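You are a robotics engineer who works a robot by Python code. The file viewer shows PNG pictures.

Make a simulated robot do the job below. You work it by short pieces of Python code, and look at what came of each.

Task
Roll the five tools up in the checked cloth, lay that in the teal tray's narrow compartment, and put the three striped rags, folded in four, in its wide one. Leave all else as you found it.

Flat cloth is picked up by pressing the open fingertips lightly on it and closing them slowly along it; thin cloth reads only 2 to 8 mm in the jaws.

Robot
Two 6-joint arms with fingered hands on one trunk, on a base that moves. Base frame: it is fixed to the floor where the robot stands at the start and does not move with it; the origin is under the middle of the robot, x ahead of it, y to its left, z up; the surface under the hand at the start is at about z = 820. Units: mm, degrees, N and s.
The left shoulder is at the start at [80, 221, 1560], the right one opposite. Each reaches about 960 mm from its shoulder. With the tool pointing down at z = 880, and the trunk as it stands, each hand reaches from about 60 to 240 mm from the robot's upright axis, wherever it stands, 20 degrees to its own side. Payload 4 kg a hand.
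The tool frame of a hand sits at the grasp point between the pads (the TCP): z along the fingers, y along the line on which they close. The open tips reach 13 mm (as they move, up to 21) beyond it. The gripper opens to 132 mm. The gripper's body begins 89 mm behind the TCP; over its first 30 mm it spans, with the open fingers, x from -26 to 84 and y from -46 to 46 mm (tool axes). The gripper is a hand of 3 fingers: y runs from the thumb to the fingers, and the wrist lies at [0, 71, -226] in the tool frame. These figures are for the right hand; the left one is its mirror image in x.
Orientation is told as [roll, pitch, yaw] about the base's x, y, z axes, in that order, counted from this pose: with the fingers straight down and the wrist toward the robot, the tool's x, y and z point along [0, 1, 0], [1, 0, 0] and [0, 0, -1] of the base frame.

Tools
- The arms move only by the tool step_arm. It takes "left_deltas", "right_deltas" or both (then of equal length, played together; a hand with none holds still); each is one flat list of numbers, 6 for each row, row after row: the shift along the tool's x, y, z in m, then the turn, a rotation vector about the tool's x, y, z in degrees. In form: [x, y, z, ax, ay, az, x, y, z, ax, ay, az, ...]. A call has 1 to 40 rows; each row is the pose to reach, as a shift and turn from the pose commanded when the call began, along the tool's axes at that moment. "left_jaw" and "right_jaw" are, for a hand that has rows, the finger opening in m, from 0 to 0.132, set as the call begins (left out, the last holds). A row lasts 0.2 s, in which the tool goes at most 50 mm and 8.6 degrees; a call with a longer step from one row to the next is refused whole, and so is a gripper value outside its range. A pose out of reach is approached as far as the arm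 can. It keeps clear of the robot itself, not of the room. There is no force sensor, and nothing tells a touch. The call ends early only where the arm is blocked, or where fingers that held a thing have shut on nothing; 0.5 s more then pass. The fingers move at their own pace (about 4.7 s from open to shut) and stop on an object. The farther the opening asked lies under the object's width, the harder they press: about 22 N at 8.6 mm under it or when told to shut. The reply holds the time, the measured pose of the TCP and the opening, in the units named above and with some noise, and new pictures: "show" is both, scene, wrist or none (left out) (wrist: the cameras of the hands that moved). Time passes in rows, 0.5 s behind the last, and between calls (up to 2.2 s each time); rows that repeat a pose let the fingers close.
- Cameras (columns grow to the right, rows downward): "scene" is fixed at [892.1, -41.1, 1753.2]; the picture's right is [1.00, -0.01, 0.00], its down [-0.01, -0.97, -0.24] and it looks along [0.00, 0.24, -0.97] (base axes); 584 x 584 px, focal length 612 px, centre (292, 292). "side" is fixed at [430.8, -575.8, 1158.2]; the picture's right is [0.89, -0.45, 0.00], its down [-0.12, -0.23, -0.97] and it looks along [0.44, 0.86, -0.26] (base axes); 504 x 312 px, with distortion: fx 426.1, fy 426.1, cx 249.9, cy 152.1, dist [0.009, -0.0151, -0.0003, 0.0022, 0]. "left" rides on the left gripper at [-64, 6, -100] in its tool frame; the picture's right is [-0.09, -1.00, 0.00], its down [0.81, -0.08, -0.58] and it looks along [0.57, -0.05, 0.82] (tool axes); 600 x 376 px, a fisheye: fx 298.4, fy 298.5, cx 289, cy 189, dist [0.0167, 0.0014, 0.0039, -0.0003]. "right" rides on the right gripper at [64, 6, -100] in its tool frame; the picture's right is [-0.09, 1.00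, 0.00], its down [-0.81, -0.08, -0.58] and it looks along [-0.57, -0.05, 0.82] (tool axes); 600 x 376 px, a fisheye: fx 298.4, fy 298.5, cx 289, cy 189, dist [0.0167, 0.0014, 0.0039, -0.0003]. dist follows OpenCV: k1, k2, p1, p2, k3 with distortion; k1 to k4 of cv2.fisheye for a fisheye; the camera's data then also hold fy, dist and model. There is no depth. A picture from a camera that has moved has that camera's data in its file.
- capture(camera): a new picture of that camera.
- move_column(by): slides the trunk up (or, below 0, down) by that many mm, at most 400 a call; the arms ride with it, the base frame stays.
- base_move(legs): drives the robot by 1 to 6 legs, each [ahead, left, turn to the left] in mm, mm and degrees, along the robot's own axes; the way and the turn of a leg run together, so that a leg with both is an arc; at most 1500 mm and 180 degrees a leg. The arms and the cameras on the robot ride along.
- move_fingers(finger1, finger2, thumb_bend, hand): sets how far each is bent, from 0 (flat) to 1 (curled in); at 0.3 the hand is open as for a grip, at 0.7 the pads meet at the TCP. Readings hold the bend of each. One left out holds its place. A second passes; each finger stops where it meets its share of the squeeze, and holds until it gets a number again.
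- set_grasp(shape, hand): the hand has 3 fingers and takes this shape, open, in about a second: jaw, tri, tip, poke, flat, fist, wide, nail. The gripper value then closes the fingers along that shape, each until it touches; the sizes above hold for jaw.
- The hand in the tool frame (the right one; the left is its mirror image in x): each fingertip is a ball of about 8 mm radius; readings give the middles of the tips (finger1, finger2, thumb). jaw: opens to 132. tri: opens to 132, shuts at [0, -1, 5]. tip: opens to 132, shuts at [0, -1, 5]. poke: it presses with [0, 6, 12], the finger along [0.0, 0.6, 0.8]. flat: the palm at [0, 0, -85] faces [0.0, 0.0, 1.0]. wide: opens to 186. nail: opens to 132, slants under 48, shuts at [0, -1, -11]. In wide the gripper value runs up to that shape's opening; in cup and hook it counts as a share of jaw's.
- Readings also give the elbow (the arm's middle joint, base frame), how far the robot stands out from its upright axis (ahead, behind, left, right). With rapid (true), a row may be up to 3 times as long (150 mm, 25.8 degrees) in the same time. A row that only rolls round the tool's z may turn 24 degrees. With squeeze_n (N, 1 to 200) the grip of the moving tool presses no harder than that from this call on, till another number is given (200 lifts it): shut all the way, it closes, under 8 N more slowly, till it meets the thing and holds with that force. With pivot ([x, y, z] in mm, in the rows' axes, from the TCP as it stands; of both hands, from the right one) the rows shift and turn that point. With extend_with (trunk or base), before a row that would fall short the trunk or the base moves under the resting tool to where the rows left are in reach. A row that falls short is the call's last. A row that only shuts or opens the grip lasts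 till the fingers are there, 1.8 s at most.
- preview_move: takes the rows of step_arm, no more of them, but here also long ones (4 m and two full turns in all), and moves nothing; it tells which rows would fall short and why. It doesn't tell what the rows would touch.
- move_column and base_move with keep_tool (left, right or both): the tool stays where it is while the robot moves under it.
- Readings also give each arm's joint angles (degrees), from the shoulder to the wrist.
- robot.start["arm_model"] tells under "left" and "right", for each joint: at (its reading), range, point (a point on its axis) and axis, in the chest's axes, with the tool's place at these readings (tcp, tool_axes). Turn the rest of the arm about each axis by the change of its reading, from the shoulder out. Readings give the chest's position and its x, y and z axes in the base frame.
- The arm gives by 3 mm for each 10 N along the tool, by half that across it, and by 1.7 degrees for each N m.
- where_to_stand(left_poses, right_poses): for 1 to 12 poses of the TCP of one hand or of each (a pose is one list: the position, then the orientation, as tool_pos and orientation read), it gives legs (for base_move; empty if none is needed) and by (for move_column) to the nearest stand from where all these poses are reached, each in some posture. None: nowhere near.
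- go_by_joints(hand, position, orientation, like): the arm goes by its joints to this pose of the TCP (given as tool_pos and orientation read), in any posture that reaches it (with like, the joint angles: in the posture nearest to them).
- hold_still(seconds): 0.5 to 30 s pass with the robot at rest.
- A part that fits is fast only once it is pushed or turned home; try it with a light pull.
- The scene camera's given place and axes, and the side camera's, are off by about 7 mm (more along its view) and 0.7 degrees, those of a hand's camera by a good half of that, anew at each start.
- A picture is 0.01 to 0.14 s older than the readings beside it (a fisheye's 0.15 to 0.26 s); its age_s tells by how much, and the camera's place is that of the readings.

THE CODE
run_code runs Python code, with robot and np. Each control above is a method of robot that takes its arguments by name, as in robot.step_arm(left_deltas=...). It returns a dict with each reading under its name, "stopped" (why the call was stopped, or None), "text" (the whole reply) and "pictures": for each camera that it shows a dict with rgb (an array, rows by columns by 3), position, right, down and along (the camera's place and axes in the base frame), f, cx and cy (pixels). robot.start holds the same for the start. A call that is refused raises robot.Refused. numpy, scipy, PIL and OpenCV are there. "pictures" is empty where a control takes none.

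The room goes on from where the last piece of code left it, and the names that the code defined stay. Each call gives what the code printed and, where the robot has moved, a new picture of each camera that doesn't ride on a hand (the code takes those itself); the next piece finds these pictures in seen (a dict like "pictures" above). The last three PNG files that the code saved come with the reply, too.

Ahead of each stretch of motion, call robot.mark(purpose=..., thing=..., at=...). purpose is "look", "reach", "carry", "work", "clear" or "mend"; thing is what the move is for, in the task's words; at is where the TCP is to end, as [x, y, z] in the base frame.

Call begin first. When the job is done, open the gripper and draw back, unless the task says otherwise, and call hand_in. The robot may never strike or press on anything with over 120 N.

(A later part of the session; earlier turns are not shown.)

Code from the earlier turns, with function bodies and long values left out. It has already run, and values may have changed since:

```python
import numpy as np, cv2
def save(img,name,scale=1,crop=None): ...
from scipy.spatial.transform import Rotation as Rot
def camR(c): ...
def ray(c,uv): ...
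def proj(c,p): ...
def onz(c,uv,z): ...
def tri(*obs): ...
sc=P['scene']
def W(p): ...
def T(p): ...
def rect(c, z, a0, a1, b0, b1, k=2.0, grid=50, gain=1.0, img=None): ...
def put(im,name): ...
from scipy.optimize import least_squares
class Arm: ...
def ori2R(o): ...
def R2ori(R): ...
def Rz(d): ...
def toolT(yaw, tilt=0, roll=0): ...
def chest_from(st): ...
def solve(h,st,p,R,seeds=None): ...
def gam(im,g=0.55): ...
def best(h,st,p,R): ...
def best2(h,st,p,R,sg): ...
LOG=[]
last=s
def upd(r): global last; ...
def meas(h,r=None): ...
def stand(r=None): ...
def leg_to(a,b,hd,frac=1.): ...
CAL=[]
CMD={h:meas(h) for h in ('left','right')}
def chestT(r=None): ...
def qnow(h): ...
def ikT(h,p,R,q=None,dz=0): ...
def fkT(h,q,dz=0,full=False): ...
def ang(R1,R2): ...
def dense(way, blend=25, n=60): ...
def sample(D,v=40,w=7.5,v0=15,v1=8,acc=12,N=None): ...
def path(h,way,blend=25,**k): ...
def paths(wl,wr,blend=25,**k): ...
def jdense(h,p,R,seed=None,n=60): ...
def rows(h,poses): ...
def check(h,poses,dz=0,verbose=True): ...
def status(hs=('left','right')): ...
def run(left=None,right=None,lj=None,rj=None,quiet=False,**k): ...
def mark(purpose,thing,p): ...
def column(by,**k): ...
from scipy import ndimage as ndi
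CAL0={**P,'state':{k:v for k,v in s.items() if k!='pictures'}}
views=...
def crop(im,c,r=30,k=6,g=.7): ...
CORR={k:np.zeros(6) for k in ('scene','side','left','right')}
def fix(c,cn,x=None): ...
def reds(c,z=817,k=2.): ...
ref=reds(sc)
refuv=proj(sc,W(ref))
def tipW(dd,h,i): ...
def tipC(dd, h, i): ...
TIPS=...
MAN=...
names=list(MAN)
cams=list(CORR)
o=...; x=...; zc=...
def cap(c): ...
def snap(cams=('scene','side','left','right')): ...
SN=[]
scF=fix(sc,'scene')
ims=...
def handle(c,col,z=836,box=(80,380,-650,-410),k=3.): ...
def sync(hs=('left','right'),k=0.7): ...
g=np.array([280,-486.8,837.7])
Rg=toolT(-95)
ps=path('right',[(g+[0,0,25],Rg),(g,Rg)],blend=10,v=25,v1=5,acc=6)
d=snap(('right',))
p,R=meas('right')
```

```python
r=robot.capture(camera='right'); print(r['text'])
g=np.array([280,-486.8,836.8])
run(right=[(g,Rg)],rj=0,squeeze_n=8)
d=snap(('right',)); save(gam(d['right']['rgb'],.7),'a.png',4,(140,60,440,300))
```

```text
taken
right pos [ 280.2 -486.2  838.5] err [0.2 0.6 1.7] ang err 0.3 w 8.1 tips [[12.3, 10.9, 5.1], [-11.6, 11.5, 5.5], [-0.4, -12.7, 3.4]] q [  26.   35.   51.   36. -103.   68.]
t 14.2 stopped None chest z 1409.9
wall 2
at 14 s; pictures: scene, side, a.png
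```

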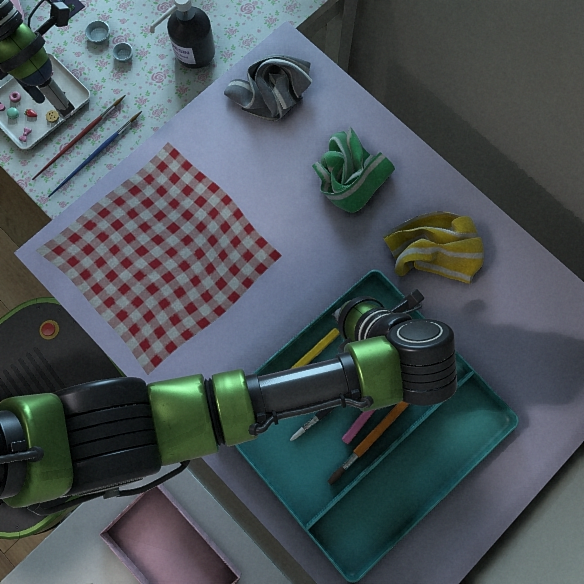

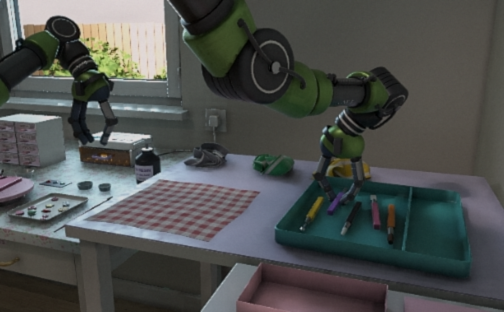

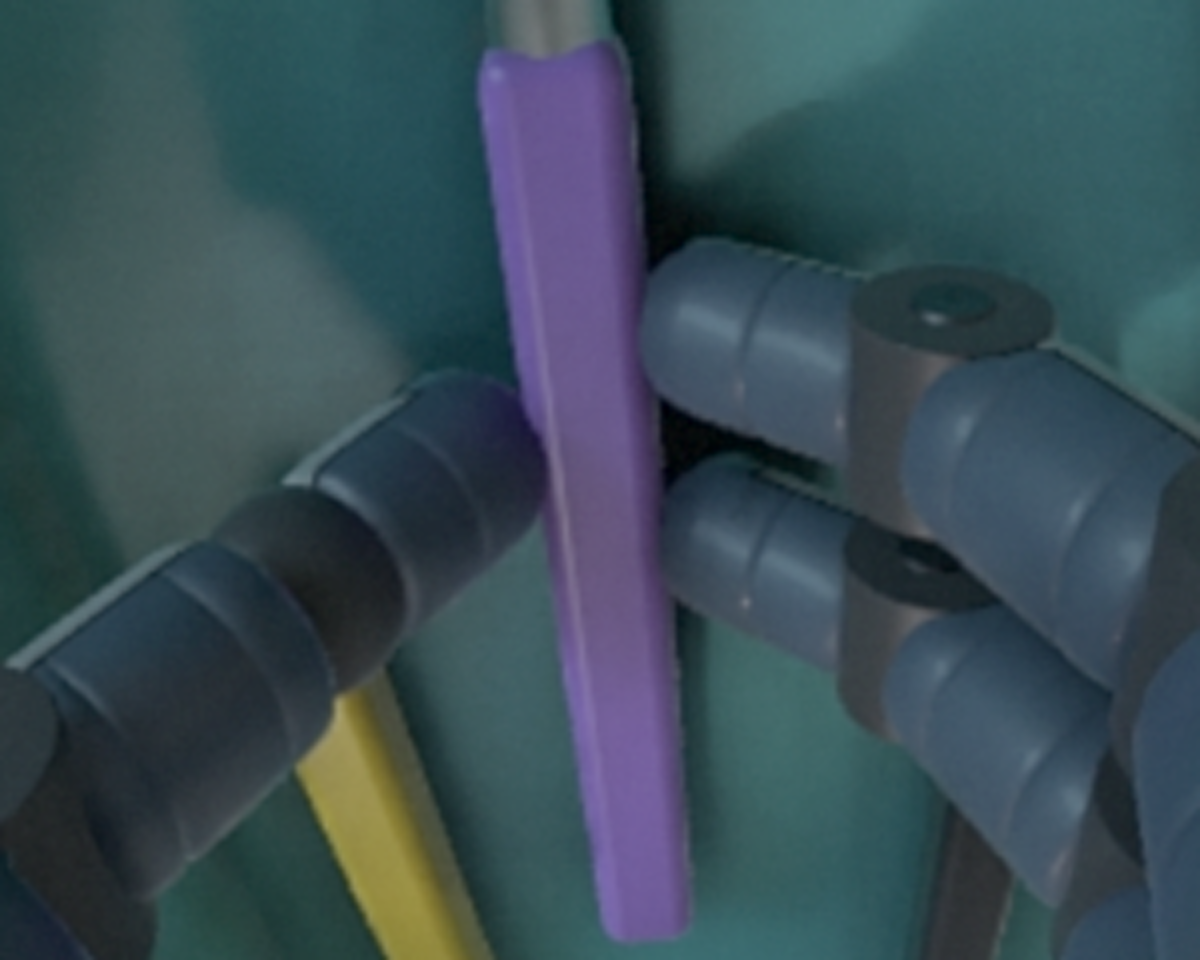

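```python
def carry(h,goal,Rg,ztop=885,up=18,v=45,**k):
    p,R=CMD[h]; goal=np.array(goal,float)
    d_=goal-p; d_[2]=0; u=d_/np.linalg.norm(d_)
    return path(h,[([p[0]+u[0]*4,p[1]+u[1]*4,ztop],R),([goal[0]-u[0]*6,goal[1]-u[1]*6,ztop],Rg),(goal,Rg)],blend=up*1.6,v=v,v0=12,v1=5,acc=10,**k)
g=np.array([156.5,-186.5,837.5]); Rg=toolT(-90)
ps=carry('right',g,Rg); check('right',ps); print(np.array([p for p,R in ps]))
mark('carry','purple tool',g)
run(right=ps)
d=snap(('right',)); save(gam(d['right']['rgb'],.8),'a.png',2)
```

```text
right rows 13 min margin 3 err 0.0 q end [ -5.   2.  99.  40. -98.  97.] elbow min 52 j6 -112..-98
[[ 279.6 -485.9  848.2]
 [ 278.7 -483.6  868.4]
 [ 270.2 -462.9  884.6]
 [ 255.6 -427.5  885. ]
 [ 239.4 -388.   885. ]
 [ 223.2 -348.6  885. ]
 [ 207.  -309.2  885. ]
 [ 190.8 -269.8  885. ]
 [ 174.9 -231.3  885. ]
 [ 162.3 -200.5  880.8]
 [ 157.6 -189.2  860.3]
 [ 156.8 -187.3  844.5]
 [ 156.5 -186.5  837.5]]
right pos [ 156.7 -186.6  836.4] err [ 0.2 -0.1 -1.1] ang err 0.5 w 8.8 tips [[12.3, 10.9, 5.1], [-11.6, 11.5, 5.5], [-0.4, -12.7, 3.4]] q [ -5.   1. 100.  40. -98.  98.]
t 18.0 stopped None chest z 1409.9
wall 6
at 18 s; pictures: scene, side, a.png
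```

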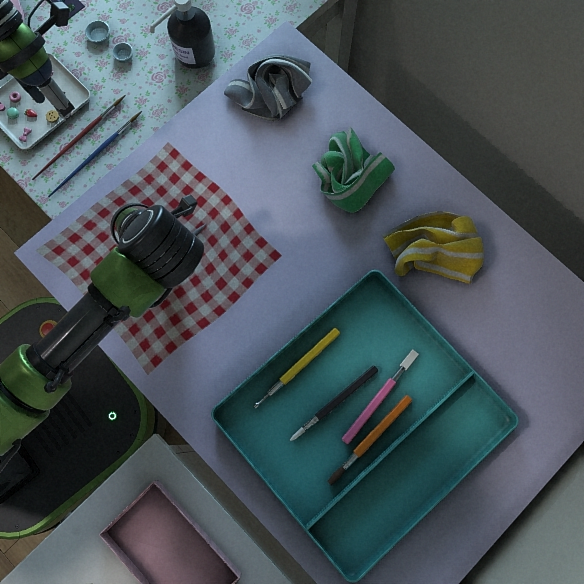

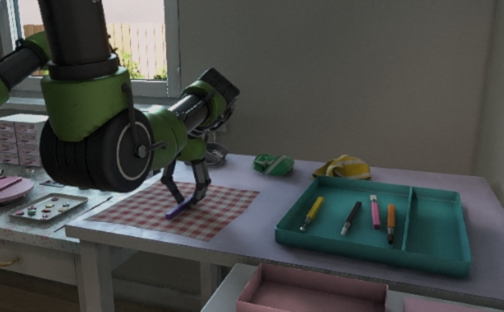

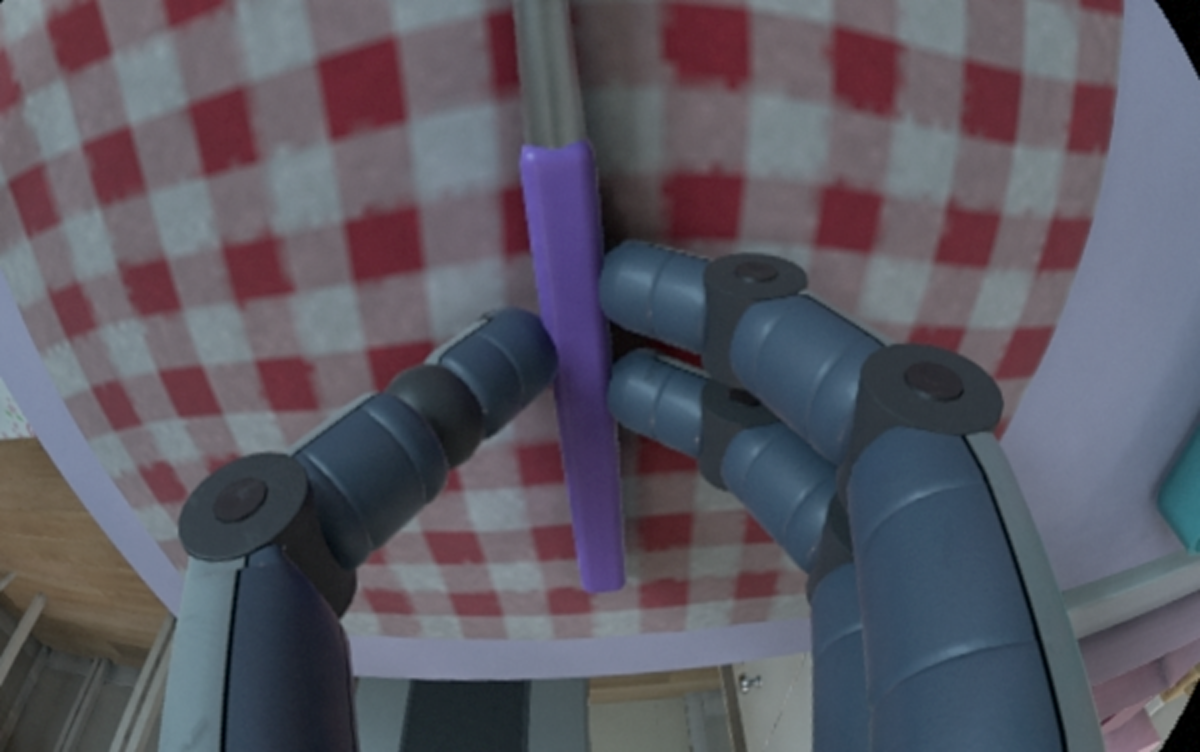

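```python
def redness(im):
    im=cv2.GaussianBlur(im.astype(np.float32),(0,0),1.5); return np.log((im[...,0]+5)/(im[...,1]+5))
def fitz(c,box,zs,mask=None):
    out=[]
    for z in zs:
        B=redness(rect(scF,822.5,box[0]-10,box[1]+10,box[2]-10,box[3]+10,2,grid=0))
        A=redness(rect(c,z,*box,2,grid=0))
        M=(A>-0.12).astype(np.float32); M=cv2.erode(M,np.ones((9,9)))
        res=cv2.matchTemplate(B,A,cv2.TM_CCOEFF_NORMED,mask=M); _,mx,_,loc=cv2.minMaxLoc(res)
        out.append((z,round(mx,3),(loc[1]-20)/2,(loc[0]-20)/2))
    return out
print(fitz(d['right'],(165,215,-290,-80),np.arange(818,827,1.)))
put(rect(d['right'],822.5,0,250,-330,-20,3,gain=1.5),'a.png')
```

```text
[(np.float64(818.0), 0.88, 1.5, -0.5), (np.float64(819.0), 0.91, 2.0, -0.5), (np.float64(820.0), 0.927, 2.0, -0.5), (np.float64(821.0), 0.93, 2.0, -1.0), (np.float64(822.0), 0.917, 2.5, -1.0), (np.float64(823.0), 0.891, 2.5, -1.0), (np.float64(824.0), 0.854, 3.0, -1.0), (np.float64(825.0), 0.811, 3.0, -1.0), (np.float64(826.0), 0.76, 3.0, -1.0)]
at 18 s; pictures: a.png
```

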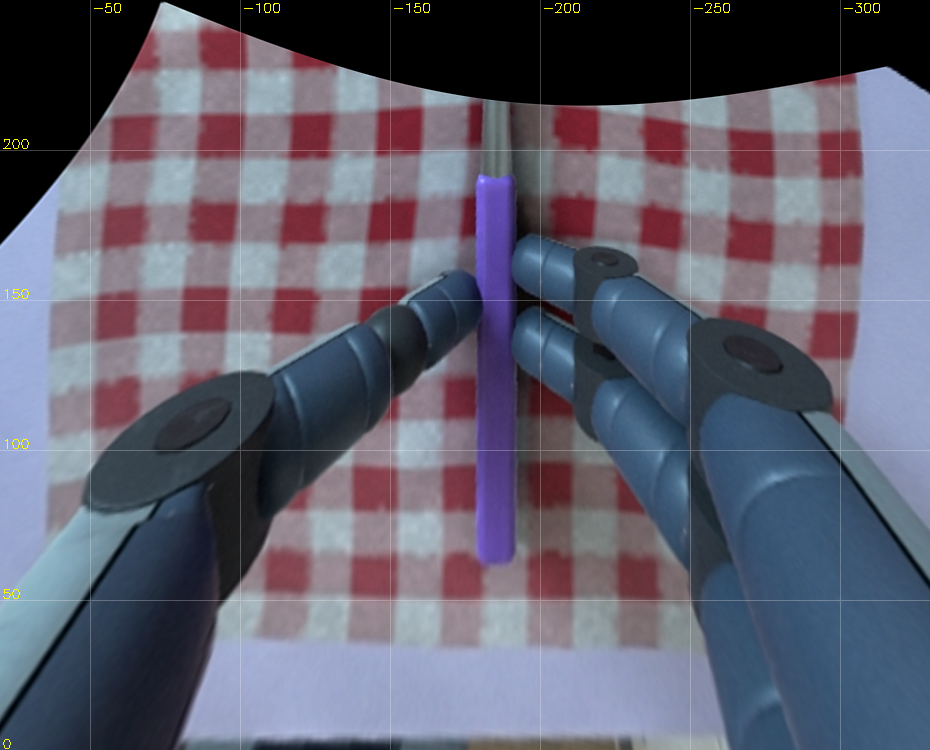

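```python
def intool(dd,h,uv,x,c=None):
    c=c or dd[h]; st=dd['state']; p=np.array(st[h+'_tool_pos']); R=ori2R(st[h+'_orientation'])
    o,dv=ray(c,uv); o=R.T@(o-p); dv=R.T@dv
    return o+dv*(x-o[0])/dv[0]
print('w 8.8 thumb tip',intool(d,'right',(516/2,351/2),0),'DIP',intool(d,'right',(437/2,412/2),0),'PIP',intool(d,'right',(240/2,500/2),12))
print('      finger tip',intool(d,'right',(643/2,283/2),12),'DIP',intool(d,'right',(755/2,272/2),22),'PIP',intool(d,'right',(933/2,381/2),24))
c3=fix(CAL[3]['right'],'right')
print('w 28 thumb DIP',intool(CAL[3],'right',(392/2,415/2),0,c3),'PIP',intool(CAL[3],'right',(204/2,510/2),12,c3),'finger DIP',intool(CAL[3],'right',(819/2,273/2),22,c3),'PIP',intool(CAL[3],'right',(992/2,392/2),24,c3))
c0=fix(CAL[0]['right'],'right')
print('w 132 thumb DIP',intool(CAL[0],'right',(216/2,428/2),0,c0),'PIP',intool(CAL[0],'right',(146/2,533/2),12,c0),'finger DIP',intool(CAL[0],'right',(1008/2,283/2),22,c0),'PIP',intool(CAL[0],'right',(1081/2,407/2),24,c0))
put(rect(scF,850,20,400,-740,-390,3,grid=20,gain=1.4),'a.png')
```

```text
w 8.8 thumb tip [  0.  -12.2   3. ] DIP [ -0.  -24.1 -13.8] PIP [ 12.  -41.7 -44.8]
      finger tip [12.  11.5  2.6] DIP [ 22.   25.7 -16.2] PIP [ 24.   37.  -46.4]
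w 28 thumb DIP [  0.  -32.3 -14. ] PIP [ 12.  -46.8 -46.7] finger DIP [ 22.   34.5 -17.8] PIP [ 24.   42.5 -49.3]
w 132 thumb DIP [  0.  -69.1 -13.9] PIP [ 12.  -54.9 -50.5] finger DIP [ 22.   65.8 -21.6] PIP [ 24.   53.8 -52.6]
at 18 s; pictures: a.png
```

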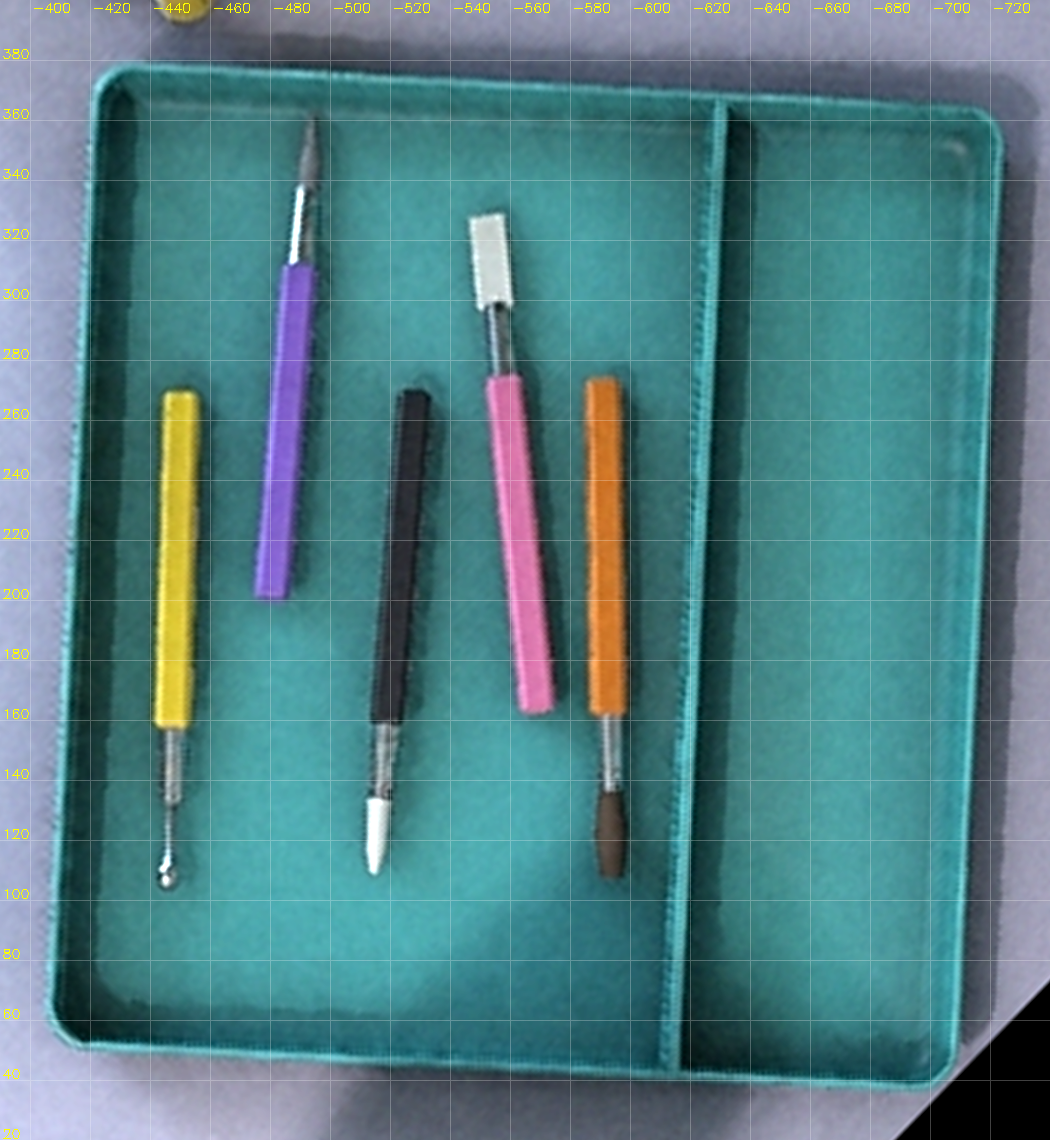

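```python
def release_and_reach(goal,Rg,jaw,thing,dz0=0,ztop=882,hold=2,v=45):
    h='right'; p,R=CMD[h]; p=p+[0,0,dz0]; goal=np.array(goal,float)
    d_=goal-p; d_[2]=0; u=d_/np.linalg.norm(d_)
    D=dense([(p,R),([p[0],p[1],ztop],R),([goal[0],goal[1],ztop+4],Rg),(goal,Rg)],22)
    ps=[(p,R)]*hold+sample(D,v=v,v0=12,v1=5,acc=10)
    check(h,ps); mark('reach',thing,goal)
    return run(right=ps,rj=jaw)
g=np.array([197,-523.8,838.5]); Rg=toolT(-95)
release_and_reach(g,Rg,22,'black tool',dz0=-0.7)
d=snap(('right','scene')); save(gam(d['right']['rgb'],.7),'a.png',2)
put(rect(d['scene'],830,0,330,-330,0,3,gain=1.3),'b.png')
```

```text
right rows 15 min margin 0 err 20.3 q end [  33.   26.   66.   35. -112.   65.] elbow min 66 j6 -115..-98
right pos [ 177.4 -355.9  882.2] err [-19.6 167.9  43.7] ang err 2.3 w 22.4 tips [[12.5, 18.2, 5.0], [-12.8, 19.0, 4.2], [0.4, -19.5, 3.5]] q [  17.   10.   97.   42. -115.   86.]
t 21.2 stopped None chest z 1409.9
wall 6
at 21 s; pictures: scene, side, a.png, b.png
```

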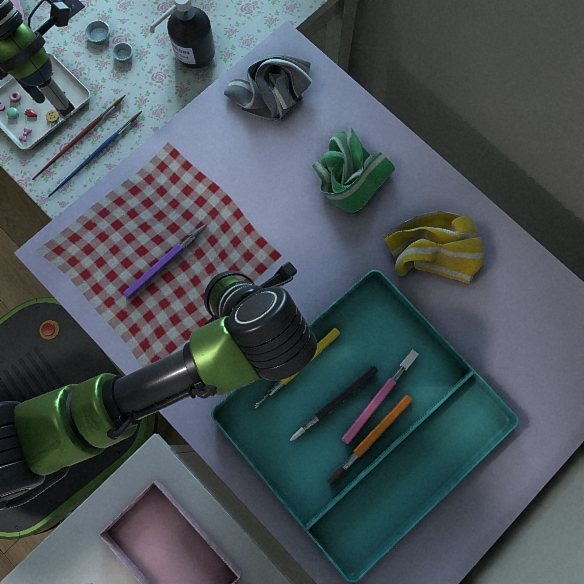

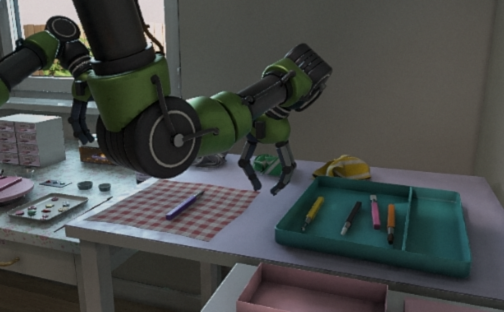

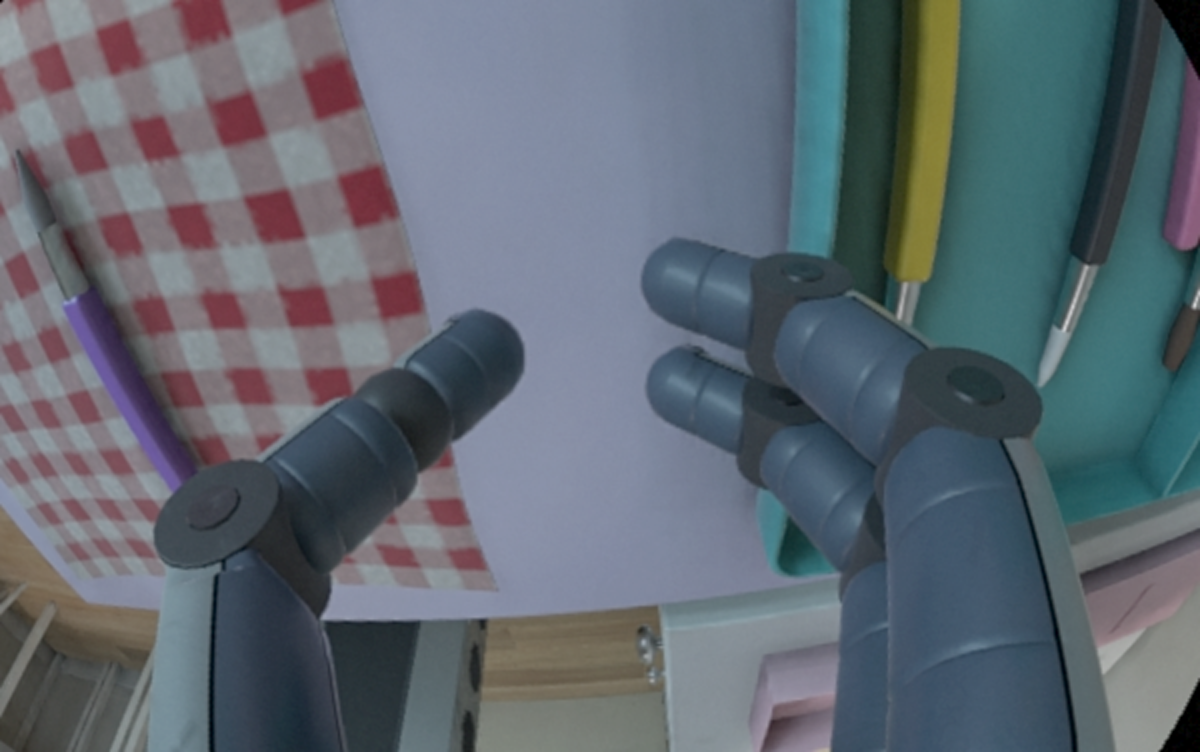

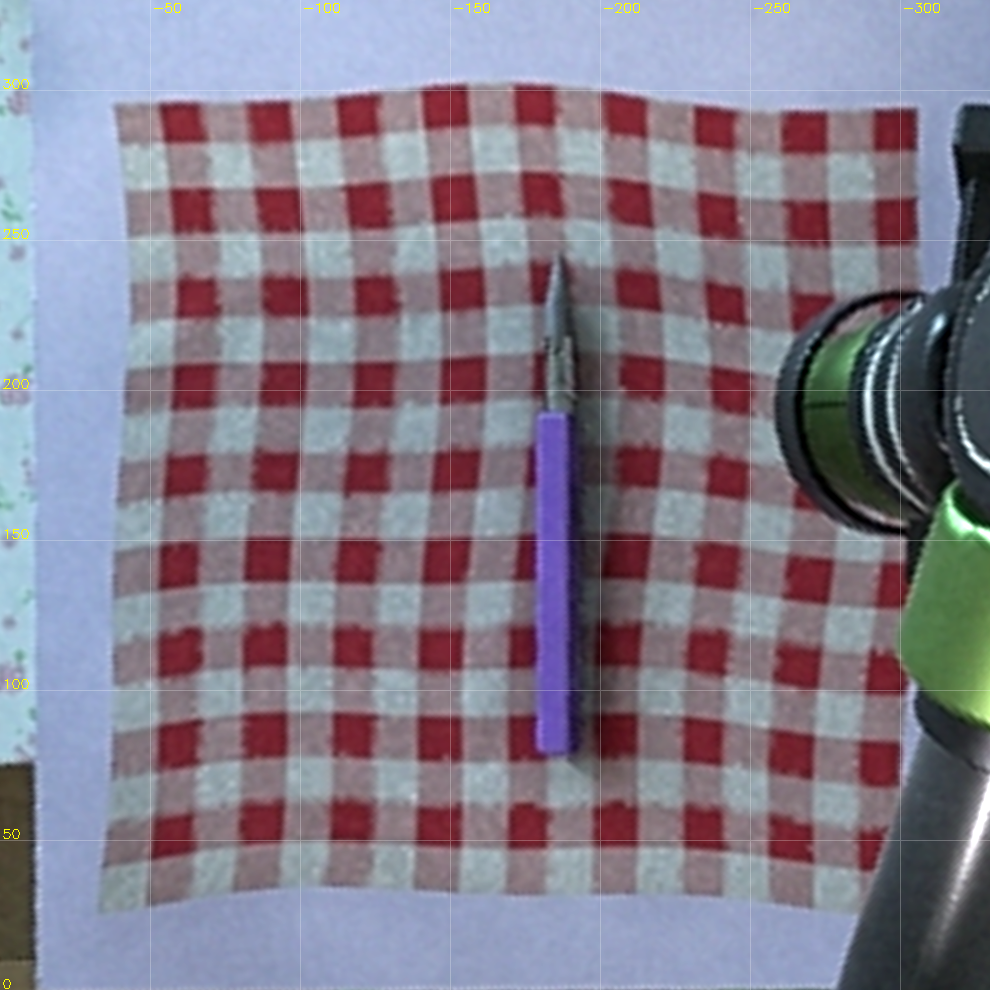

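```python
print(last['text'][:600])
sync(('right',),1)
for dz in (0,20,35,50):
    o=[]
    for p,y in (((197,-523.8,838.5),-95),((197,-523.8,882),-95),((180,-400,882),-93),((200,-473,882),-92),((200,-473,846),-92),((238,-545,882),-84),((238,-545,846),-84),((203,-575,882),-89),((203,-575,846),-89)):
        q,e=ikT('right',p,toolT(y),[25,25,65,38,-105,70],dz); o.append('%d/%d%s'%(q[2],q[4],'!' if e>1 else ''))
    print(dz,o)
```

```text
time: 21.2
left_tool_pos: [547.6, 449.6, 940.0]
left_orientation: [0.0, 0.0, 133.5]
left_width: 27.6
left_shape: jaw
left_bend: [0.62, 0.62, 0.62]
left_fingertips: [[-11.3, 21.1, 4.6], [12.5, 20.6, 5.3], [-0.8, -22.1, 4.5]]
left_joint angles: [-1.0, 5.6, 0.0, 112.3, 42.0, -107.4, 112.7]
left_elbow: [244.0, 304.0, 1040.0]
right_tool_pos: [825.3, 126.6, 882.2]
right_orientation: [-0.1, -0.3, -49.1]
right_width: 22.4
right_shape: jaw
right_bend: [0.63, 0.63, 0.63]
right_fingertips: [[12.5, 18.2, 5.0], [-12.8, 19.0, 4.2], [0.4, -19.5, 3.5]]
right_joint angles: [17.4, 9.6, 0.0, 97.2, 41.7, -115.4, 
0 ['65/-112', '73/-115!', '92/-115!', '79/-115!', '73/-114', '55/-115!', '47/-111', '60/-115!', '52/-113']
20 ['61/-109', '70/-115!', '89/-114', '76/-115!', '70/-111', '51/-114', '41/-107', '56/-115!', '47/-110']
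35 ['58/-106', '67/-113', '86/-112', '74/-114', '67/-109', '47/-111', '36/-104', '52/-113', '43/-107']
50 ['54/-104', '64/-111', '84/-110', '71/-112', '64/-106', '43/-109', '28/-100', '49/-111', '38/-103']
at 21 s; pictures: none, as the robot has not moved
```

```python
def gate(h,ps):
    m,e=check(h,ps); assert e<1 and m>0.8,('path not in reach',m,e)
g=np.array([197,-523.8,838.3]); Rg=toolT(-95)
mark('reach','black tool',g)
column(45); sync(k=1); status()
p,R=CMD['right']
ps=path('right',[([192,-470,895],Rg),([197,-523.8,878],Rg),(g,Rg)],blend=25,v=40,v1=5,acc=10)
gate('right',ps); run(right=ps)
d=snap(('right',)); save(gam(d['right']['rgb'],.7),'a.png',2)
```

```text
left pos [199.7  69.4 984.9] err [0. 0. 0.] ang err 0.0 w 27.6 tips [[-11.3, 21.1, 4.6], [12.5, 20.6, 5.3], [-0.8, -22.1, 4.5]] q [  -1.    6.  112.   42. -107.  113.]
right pos [ 178.  -355.8  927. ] err [0. 0. 0.] ang err 0.0 w 22.4 tips [[12.5, 18.2, 5.0], [-12.8, 19.0, 4.2], [0.4, -19.5, 3.5]] q [  17.   10.   97.   42. -115.   86.]
t 22.5 stopped None chest z 1455.3
right rows 9 min margin 0 err 0.4 q end [  33.   27.   56.   34. -105.   60.] elbow min 56 j6 -115..-105
Traceback (most recent call last):
  File "code27", line 9, in <module>
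    gate('right',ps); run(right=ps)
    ~~~~^^^^^^^^^^^^
  File "code27", line 3, in gate
    m,e=check(h,ps); assert e<1 and m>0.8,('path not in reach',m,e)
                            ^^^^^^^^^^^^^
AssertionError: ('path not in reach', np.float64(0.0), np.float64(0.39656568690964966))
at 22 s; pictures: scene, side
```

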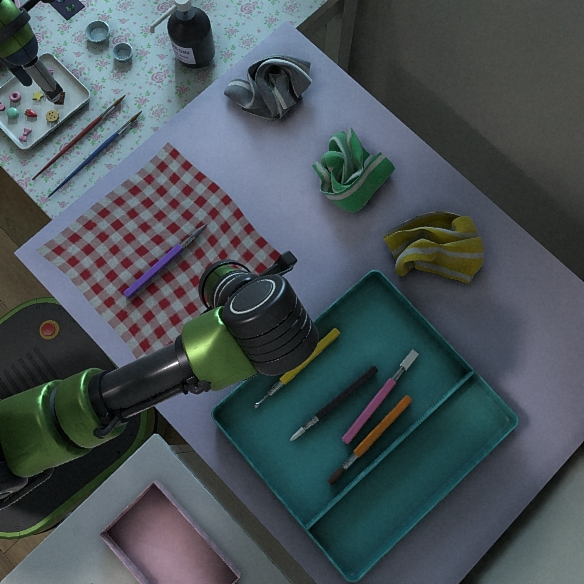

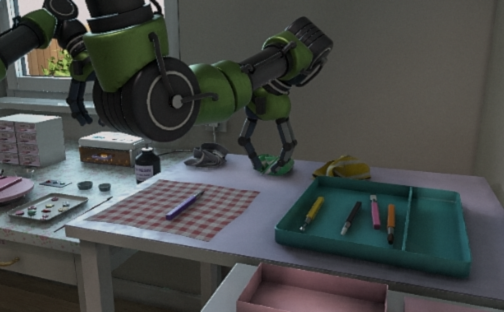

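```python
ps=path('right',[([186,-410,888],Rg),([197,-523.8,878],Rg),(g,Rg)],blend=25,v=40,v1=5,acc=10)
gate('right',ps); run(right=ps)
d=snap(('right',)); save(gam(d['right']['rgb'],.7),'a.png',2)
```

```text
right rows 9 min margin 1 err 0.0 q end [  33.   27.   56.   34. -105.   60.] elbow min 56 j6 -114..-105
Traceback (most recent call last):
  File "code28", line 3, in <module>
    gate('right',ps); run(right=ps)
    ~~~~^^^^^^^^^^^^
  File "code27", line 3, in gate
    m,e=check(h,ps); assert e<1 and m>0.8,('path not in reach',m,e)
                            ^^^^^^^^^^^^^
AssertionError: ('path not in reach', np.float64(0.6966286597631353), np.float64(0.008269940051044268))
at 22 s; pictures: none, as the robot has not moved
```

```python
def gate(h,ps):
    m,e=check(h,ps); assert e<1 and m>0.3,('path not in reach',m,e)
gate('right',ps); run(right=ps)
d=snap(('right',)); save(gam(d['right']['rgb'],.7),'a.png',2)
```

```text
right rows 9 min margin 1 err 0.0 q end [  33.   27.   56.   34. -105.   60.] elbow min 56 j6 -114..-105
right pos [ 197.  -523.9  838.6] err [-0.  -0.1  0.3] ang err 0.2 w 22.5 tips [[12.5, 18.2, 5.0], [-12.8, 19.0, 4.2], [0.4, -19.5, 3.5]] q [  34.   27.   57.   34. -106.   60.]
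t 24.6 stopped None chest z 1455.3
wall 2
at 25 s; pictures: scene, side, a.png
```

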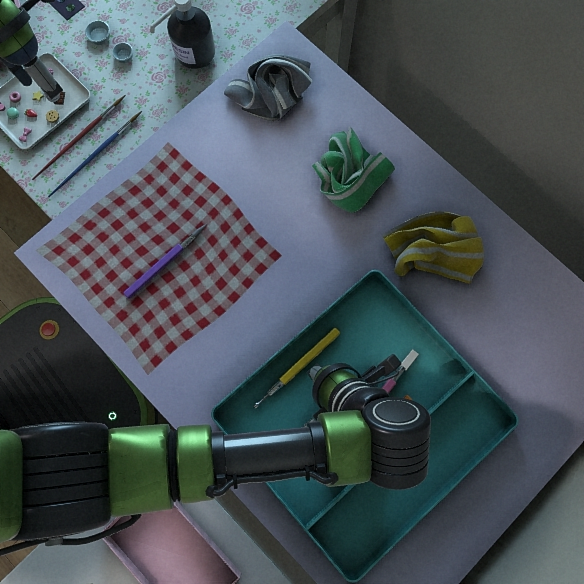

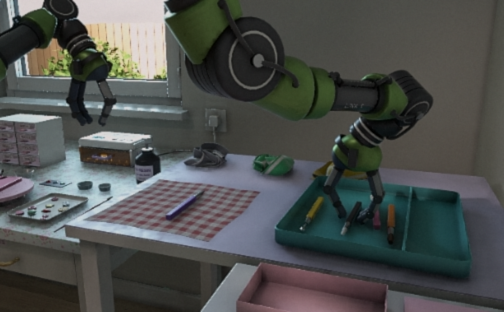

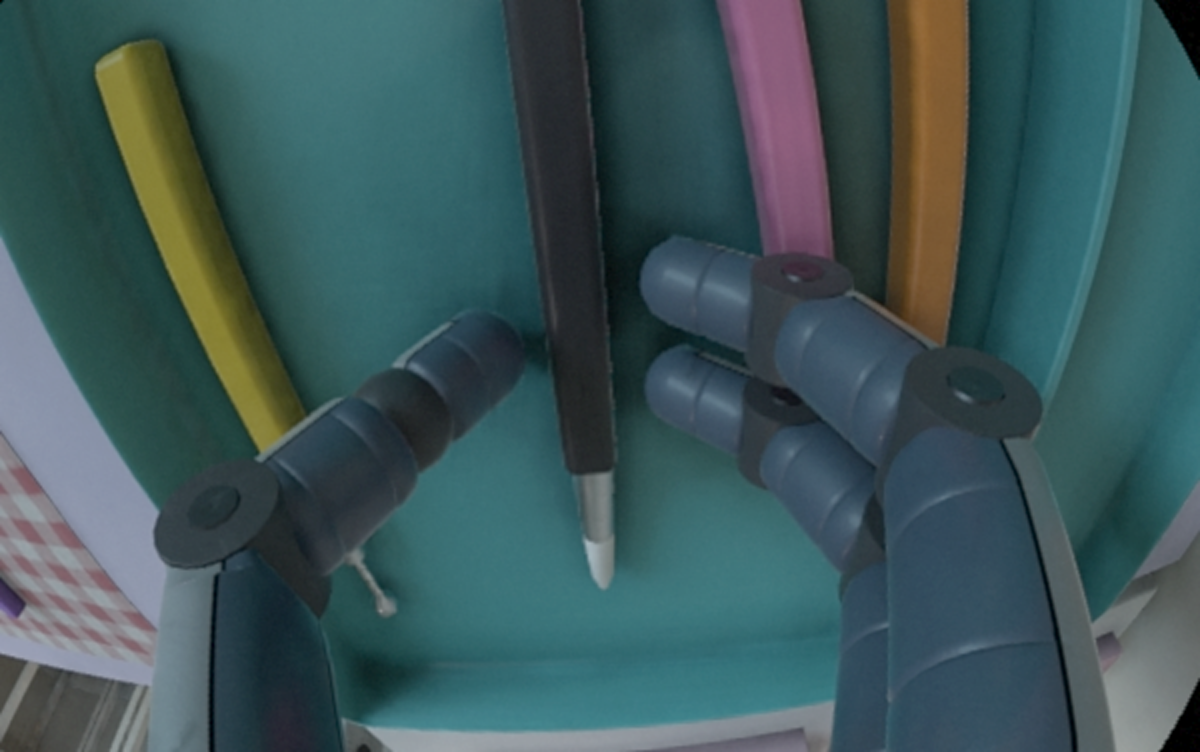

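```python
run(right=[(np.array([197,-523.8,837.6]),Rg)],rj=0,squeeze_n=8)
assert last['right_width']>6
g=np.array([169,-199.6,846.5]); Rg=toolT(-90)
ps=carry('right',g,Rg,ztop=880); gate('right',ps)
mark('carry','black tool',g)
run(right=ps)
d=snap(('right',)); save(gam(d['right']['rgb'],.7),'a.png',2)
put(rect(d['right'],834,60,230,-260,-130,5,grid=10,gain=1.6),'b.png')
```

```text
right pos [ 197.5 -524.   837.9] err [ 0.5 -0.2  0.3] ang err 0.2 w 11.6 tips [[12.5, 10.9, 4.8], [-12.3, 11.9, 6.0], [0.6, -12.8, 3.3]] q [  34.   27.   57.   34. -106.   59.]
t 26.0 stopped None chest z 1455.3
wall 2
right rows 12 min margin 3 err 0.0 q end [ -3.   3.  91.  40. -94.  92.] elbow min 59 j6 -112..-94
right pos [ 168.9 -198.4  847.4] err [-0.1  1.2  0.9] ang err 0.2 w 11.4 tips [[12.5, 10.9, 4.8], [-12.3, 11.9, 6.0], [0.6, -12.8, 3.3]] q [ -3.   3.  92.  40. -95.  92.]
t 28.9 stopped None chest z 1455.3
wall 3
at 29 s; pictures: scene, side, a.png, b.png
```

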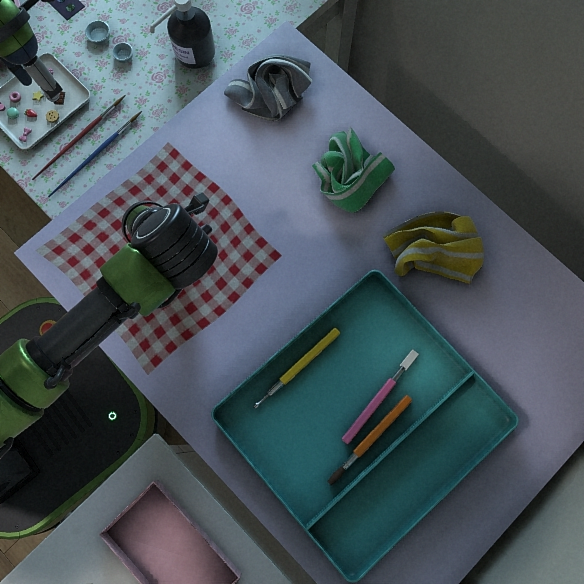

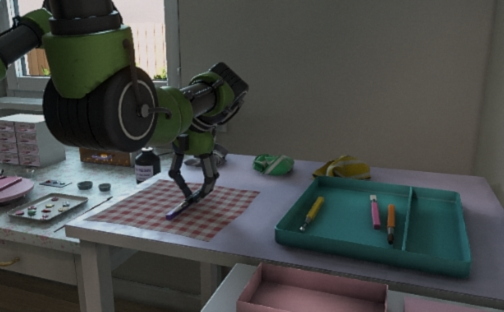

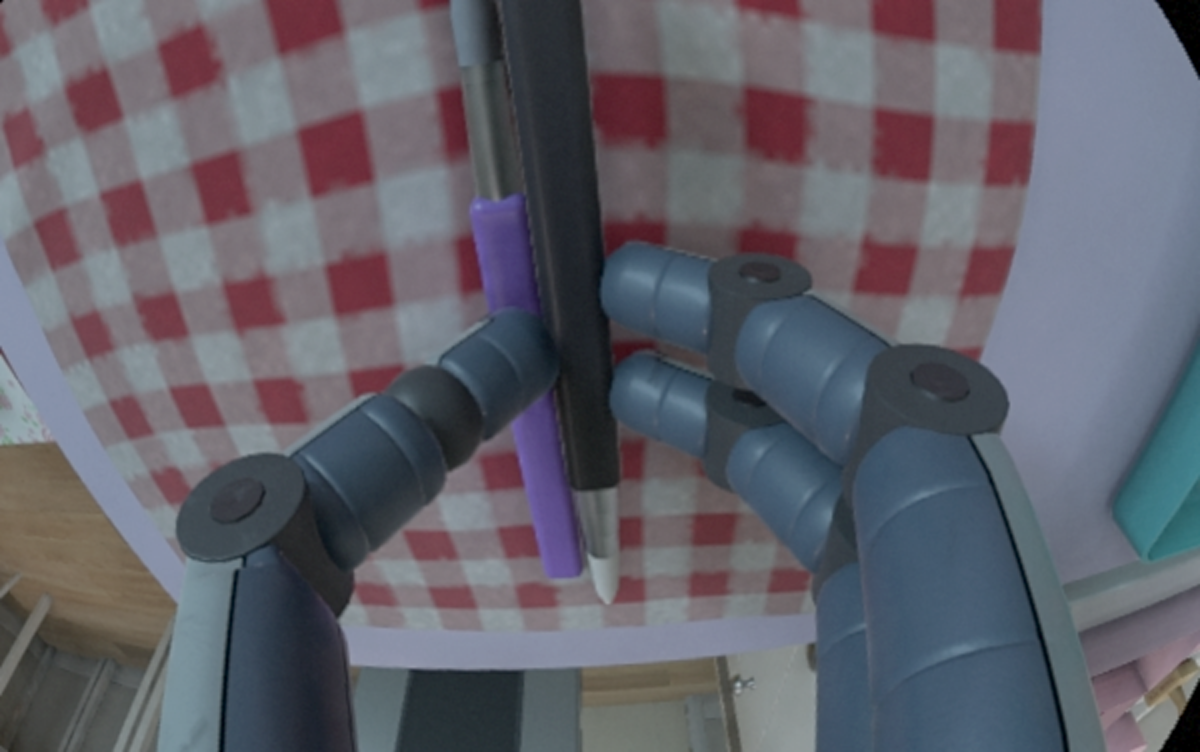

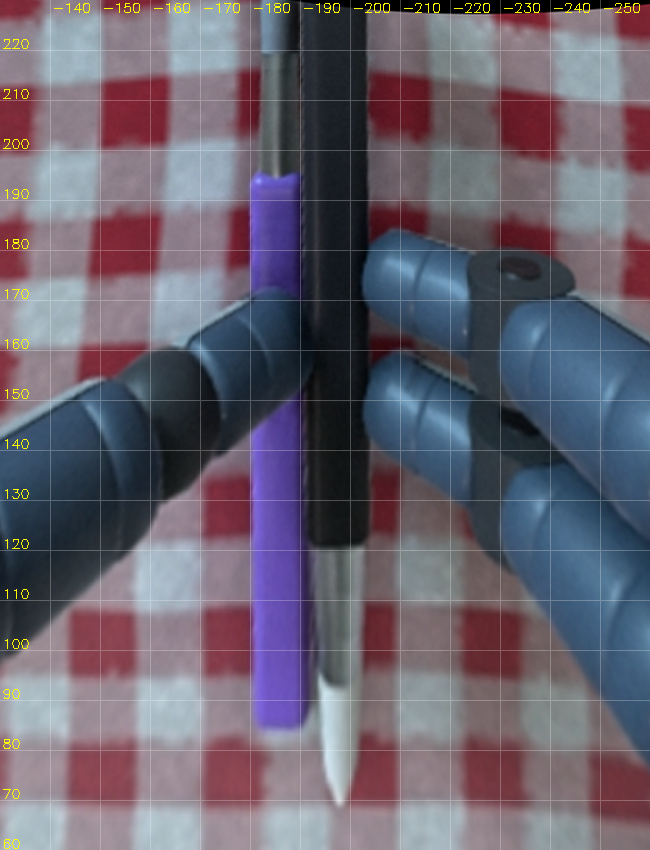

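```python
run(right=[(np.array([169,-200.6,843.6]),Rg)])
g=np.array([197,-473,866]); Rg=toolT(-92)
def release_and_reach(goal,Rg,jaw,thing,dz0=0,ztop=880,hold=1,v=45):
    h='right'; p,R=CMD[h]; p=p+[0,0,dz0]; goal=np.array(goal,float)
    way=[(p,R),([p[0],p[1],ztop],R),([goal[0],goal[1],max(ztop+2,goal[2]+8)],Rg),(goal,Rg)]
    ps=[(p,R)]*hold+sample(dense(way,22),v=v,v0=12,v1=5,acc=10)
    gate(h,ps); mark('reach',thing,goal)
    return run(right=ps,rj=jaw)
release_and_reach(g,Rg,66,'yellow tool',ztop=884)
d=snap(('right','scene')); save(gam(d['right']['rgb'],.7),'a.png',2)
put(rect(d['scene'],830,0,330,-330,0,3,gain=1.3),'b.png')
```

```text
right pos [ 169.4 -199.1  845.6] err [0.4 1.5 2. ] ang err 0.3 w 11.4 tips [[12.5, 10.9, 4.8], [-12.3, 11.9, 6.0], [0.6, -12.8, 3.3]] q [ -3.   3.  92.  40. -94.  91.]
t 29.4 stopped None chest z 1455.3
wall 1
right rows 12 min margin 2 err 0.0 q end [  29.   21.   70.   36. -111.   66.] elbow min 70 j6 -113..-94
right pos [ 196.6 -472.9  865.5] err [-0.4  0.1 -0.5] ang err 0.4 w 65.7 tips [[12.1, 41.2, 5.1], [-11.3, 40.6, 4.8], [-0.3, -42.2, 3.7]] q [  29.   21.   71.   36. -112.   66.]
t 33.4 stopped None chest z 1455.3
wall 7
at 33 s; pictures: scene, side, a.png, b.png
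```

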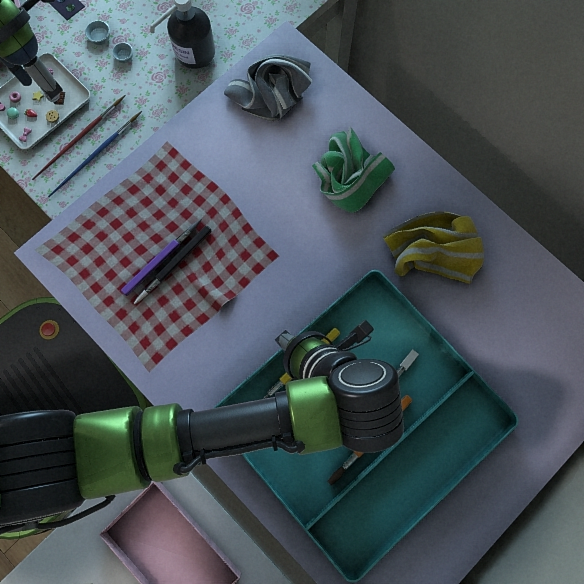

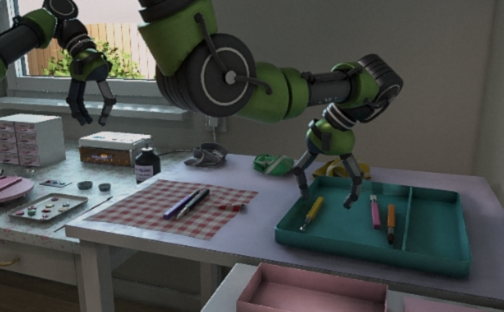

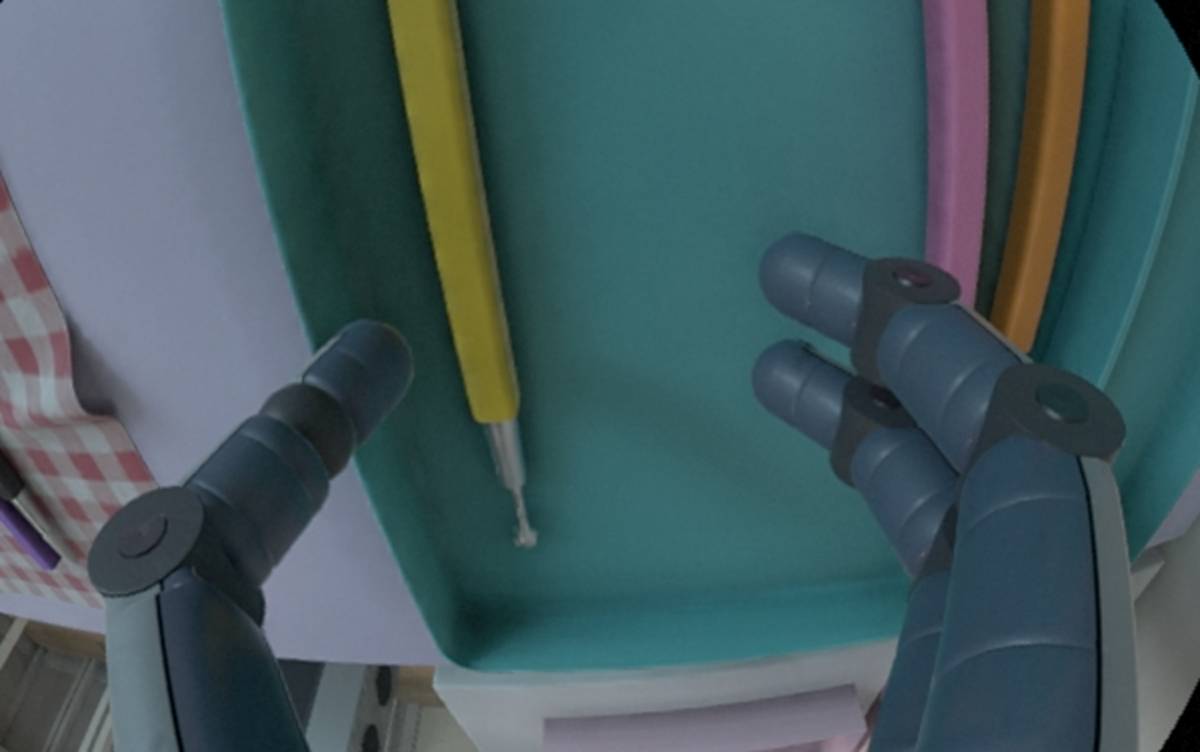

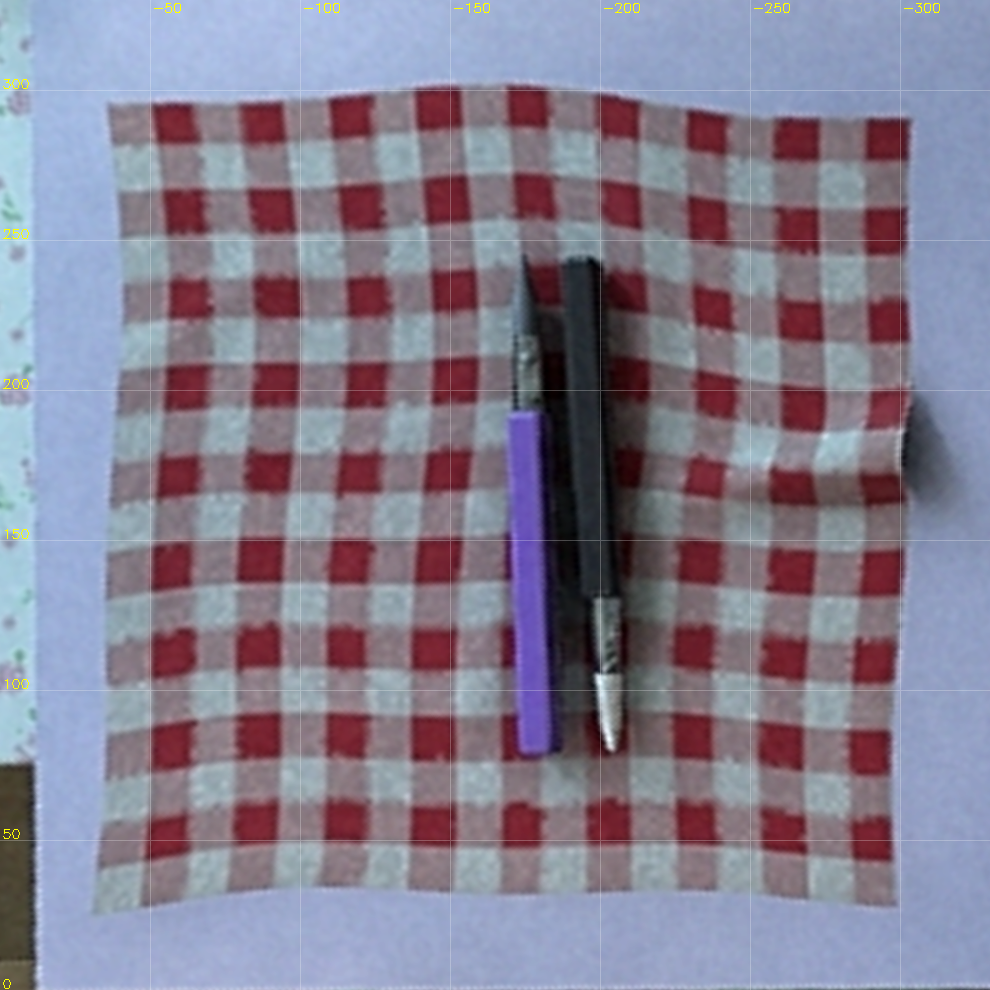

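```python
def avg(cn,n=6):
    cs=[cap(cn) for _ in range(n)]; o=dict(cs[-1]); o['rgb']=np.mean([c['rgb'].astype(np.float32) for c in cs],0).round().astype(np.uint8); return o
c=avg('scene')
put(rect(c,833,60,260,-230,-150,7,grid=10,gain=1.5),'a.png')
for col in ('purple','black'): print(col,handle(c,col,832,(60,260,-230,-150)))
print('thumb DIP',intool(d,'right',(306/2,427/2),0),'tip',intool(d,'right',(372/2,361/2),0),'finger tip',intool(d,'right',(799/2,273/2),12),'DIP',intool(d,'right',(911/2,278/2),22))
put(rect(d['right'],850,120,260,-520,-390,6,grid=10,gain=1.8),'b.png')
print(handle(d['right'],'yellow',832))
```

```text
purple {'mid': array([ 136.1, -178.9]), 'ang': np.float64(1.2), 'lo': array([  77.8, -180.1]), 'hi': array([ 193.4, -177.7]), 'w': np.float64(14.2)}
black {'mid': array([ 173. , -196.1]), 'ang': np.float64(0.8), 'lo': array([  86.9, -197.3]), 'hi': array([ 242.2, -195.2]), 'w': np.float64(18.1)}
thumb DIP [  0.  -48.4 -15.8] tip [  0.  -41.3   3.6] finger tip [12.  39.2  2.6] DIP [ 22.   47.9 -20.4]
{'mid': array([ 209.4, -446.6]), 'ang': np.float64(-2.0), 'lo': array([ 156.4, -444.8]), 'hi': array([ 262.3, -448.5]), 'w': np.float64(12.3)}
at 33 s; pictures: a.png, b.png
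```

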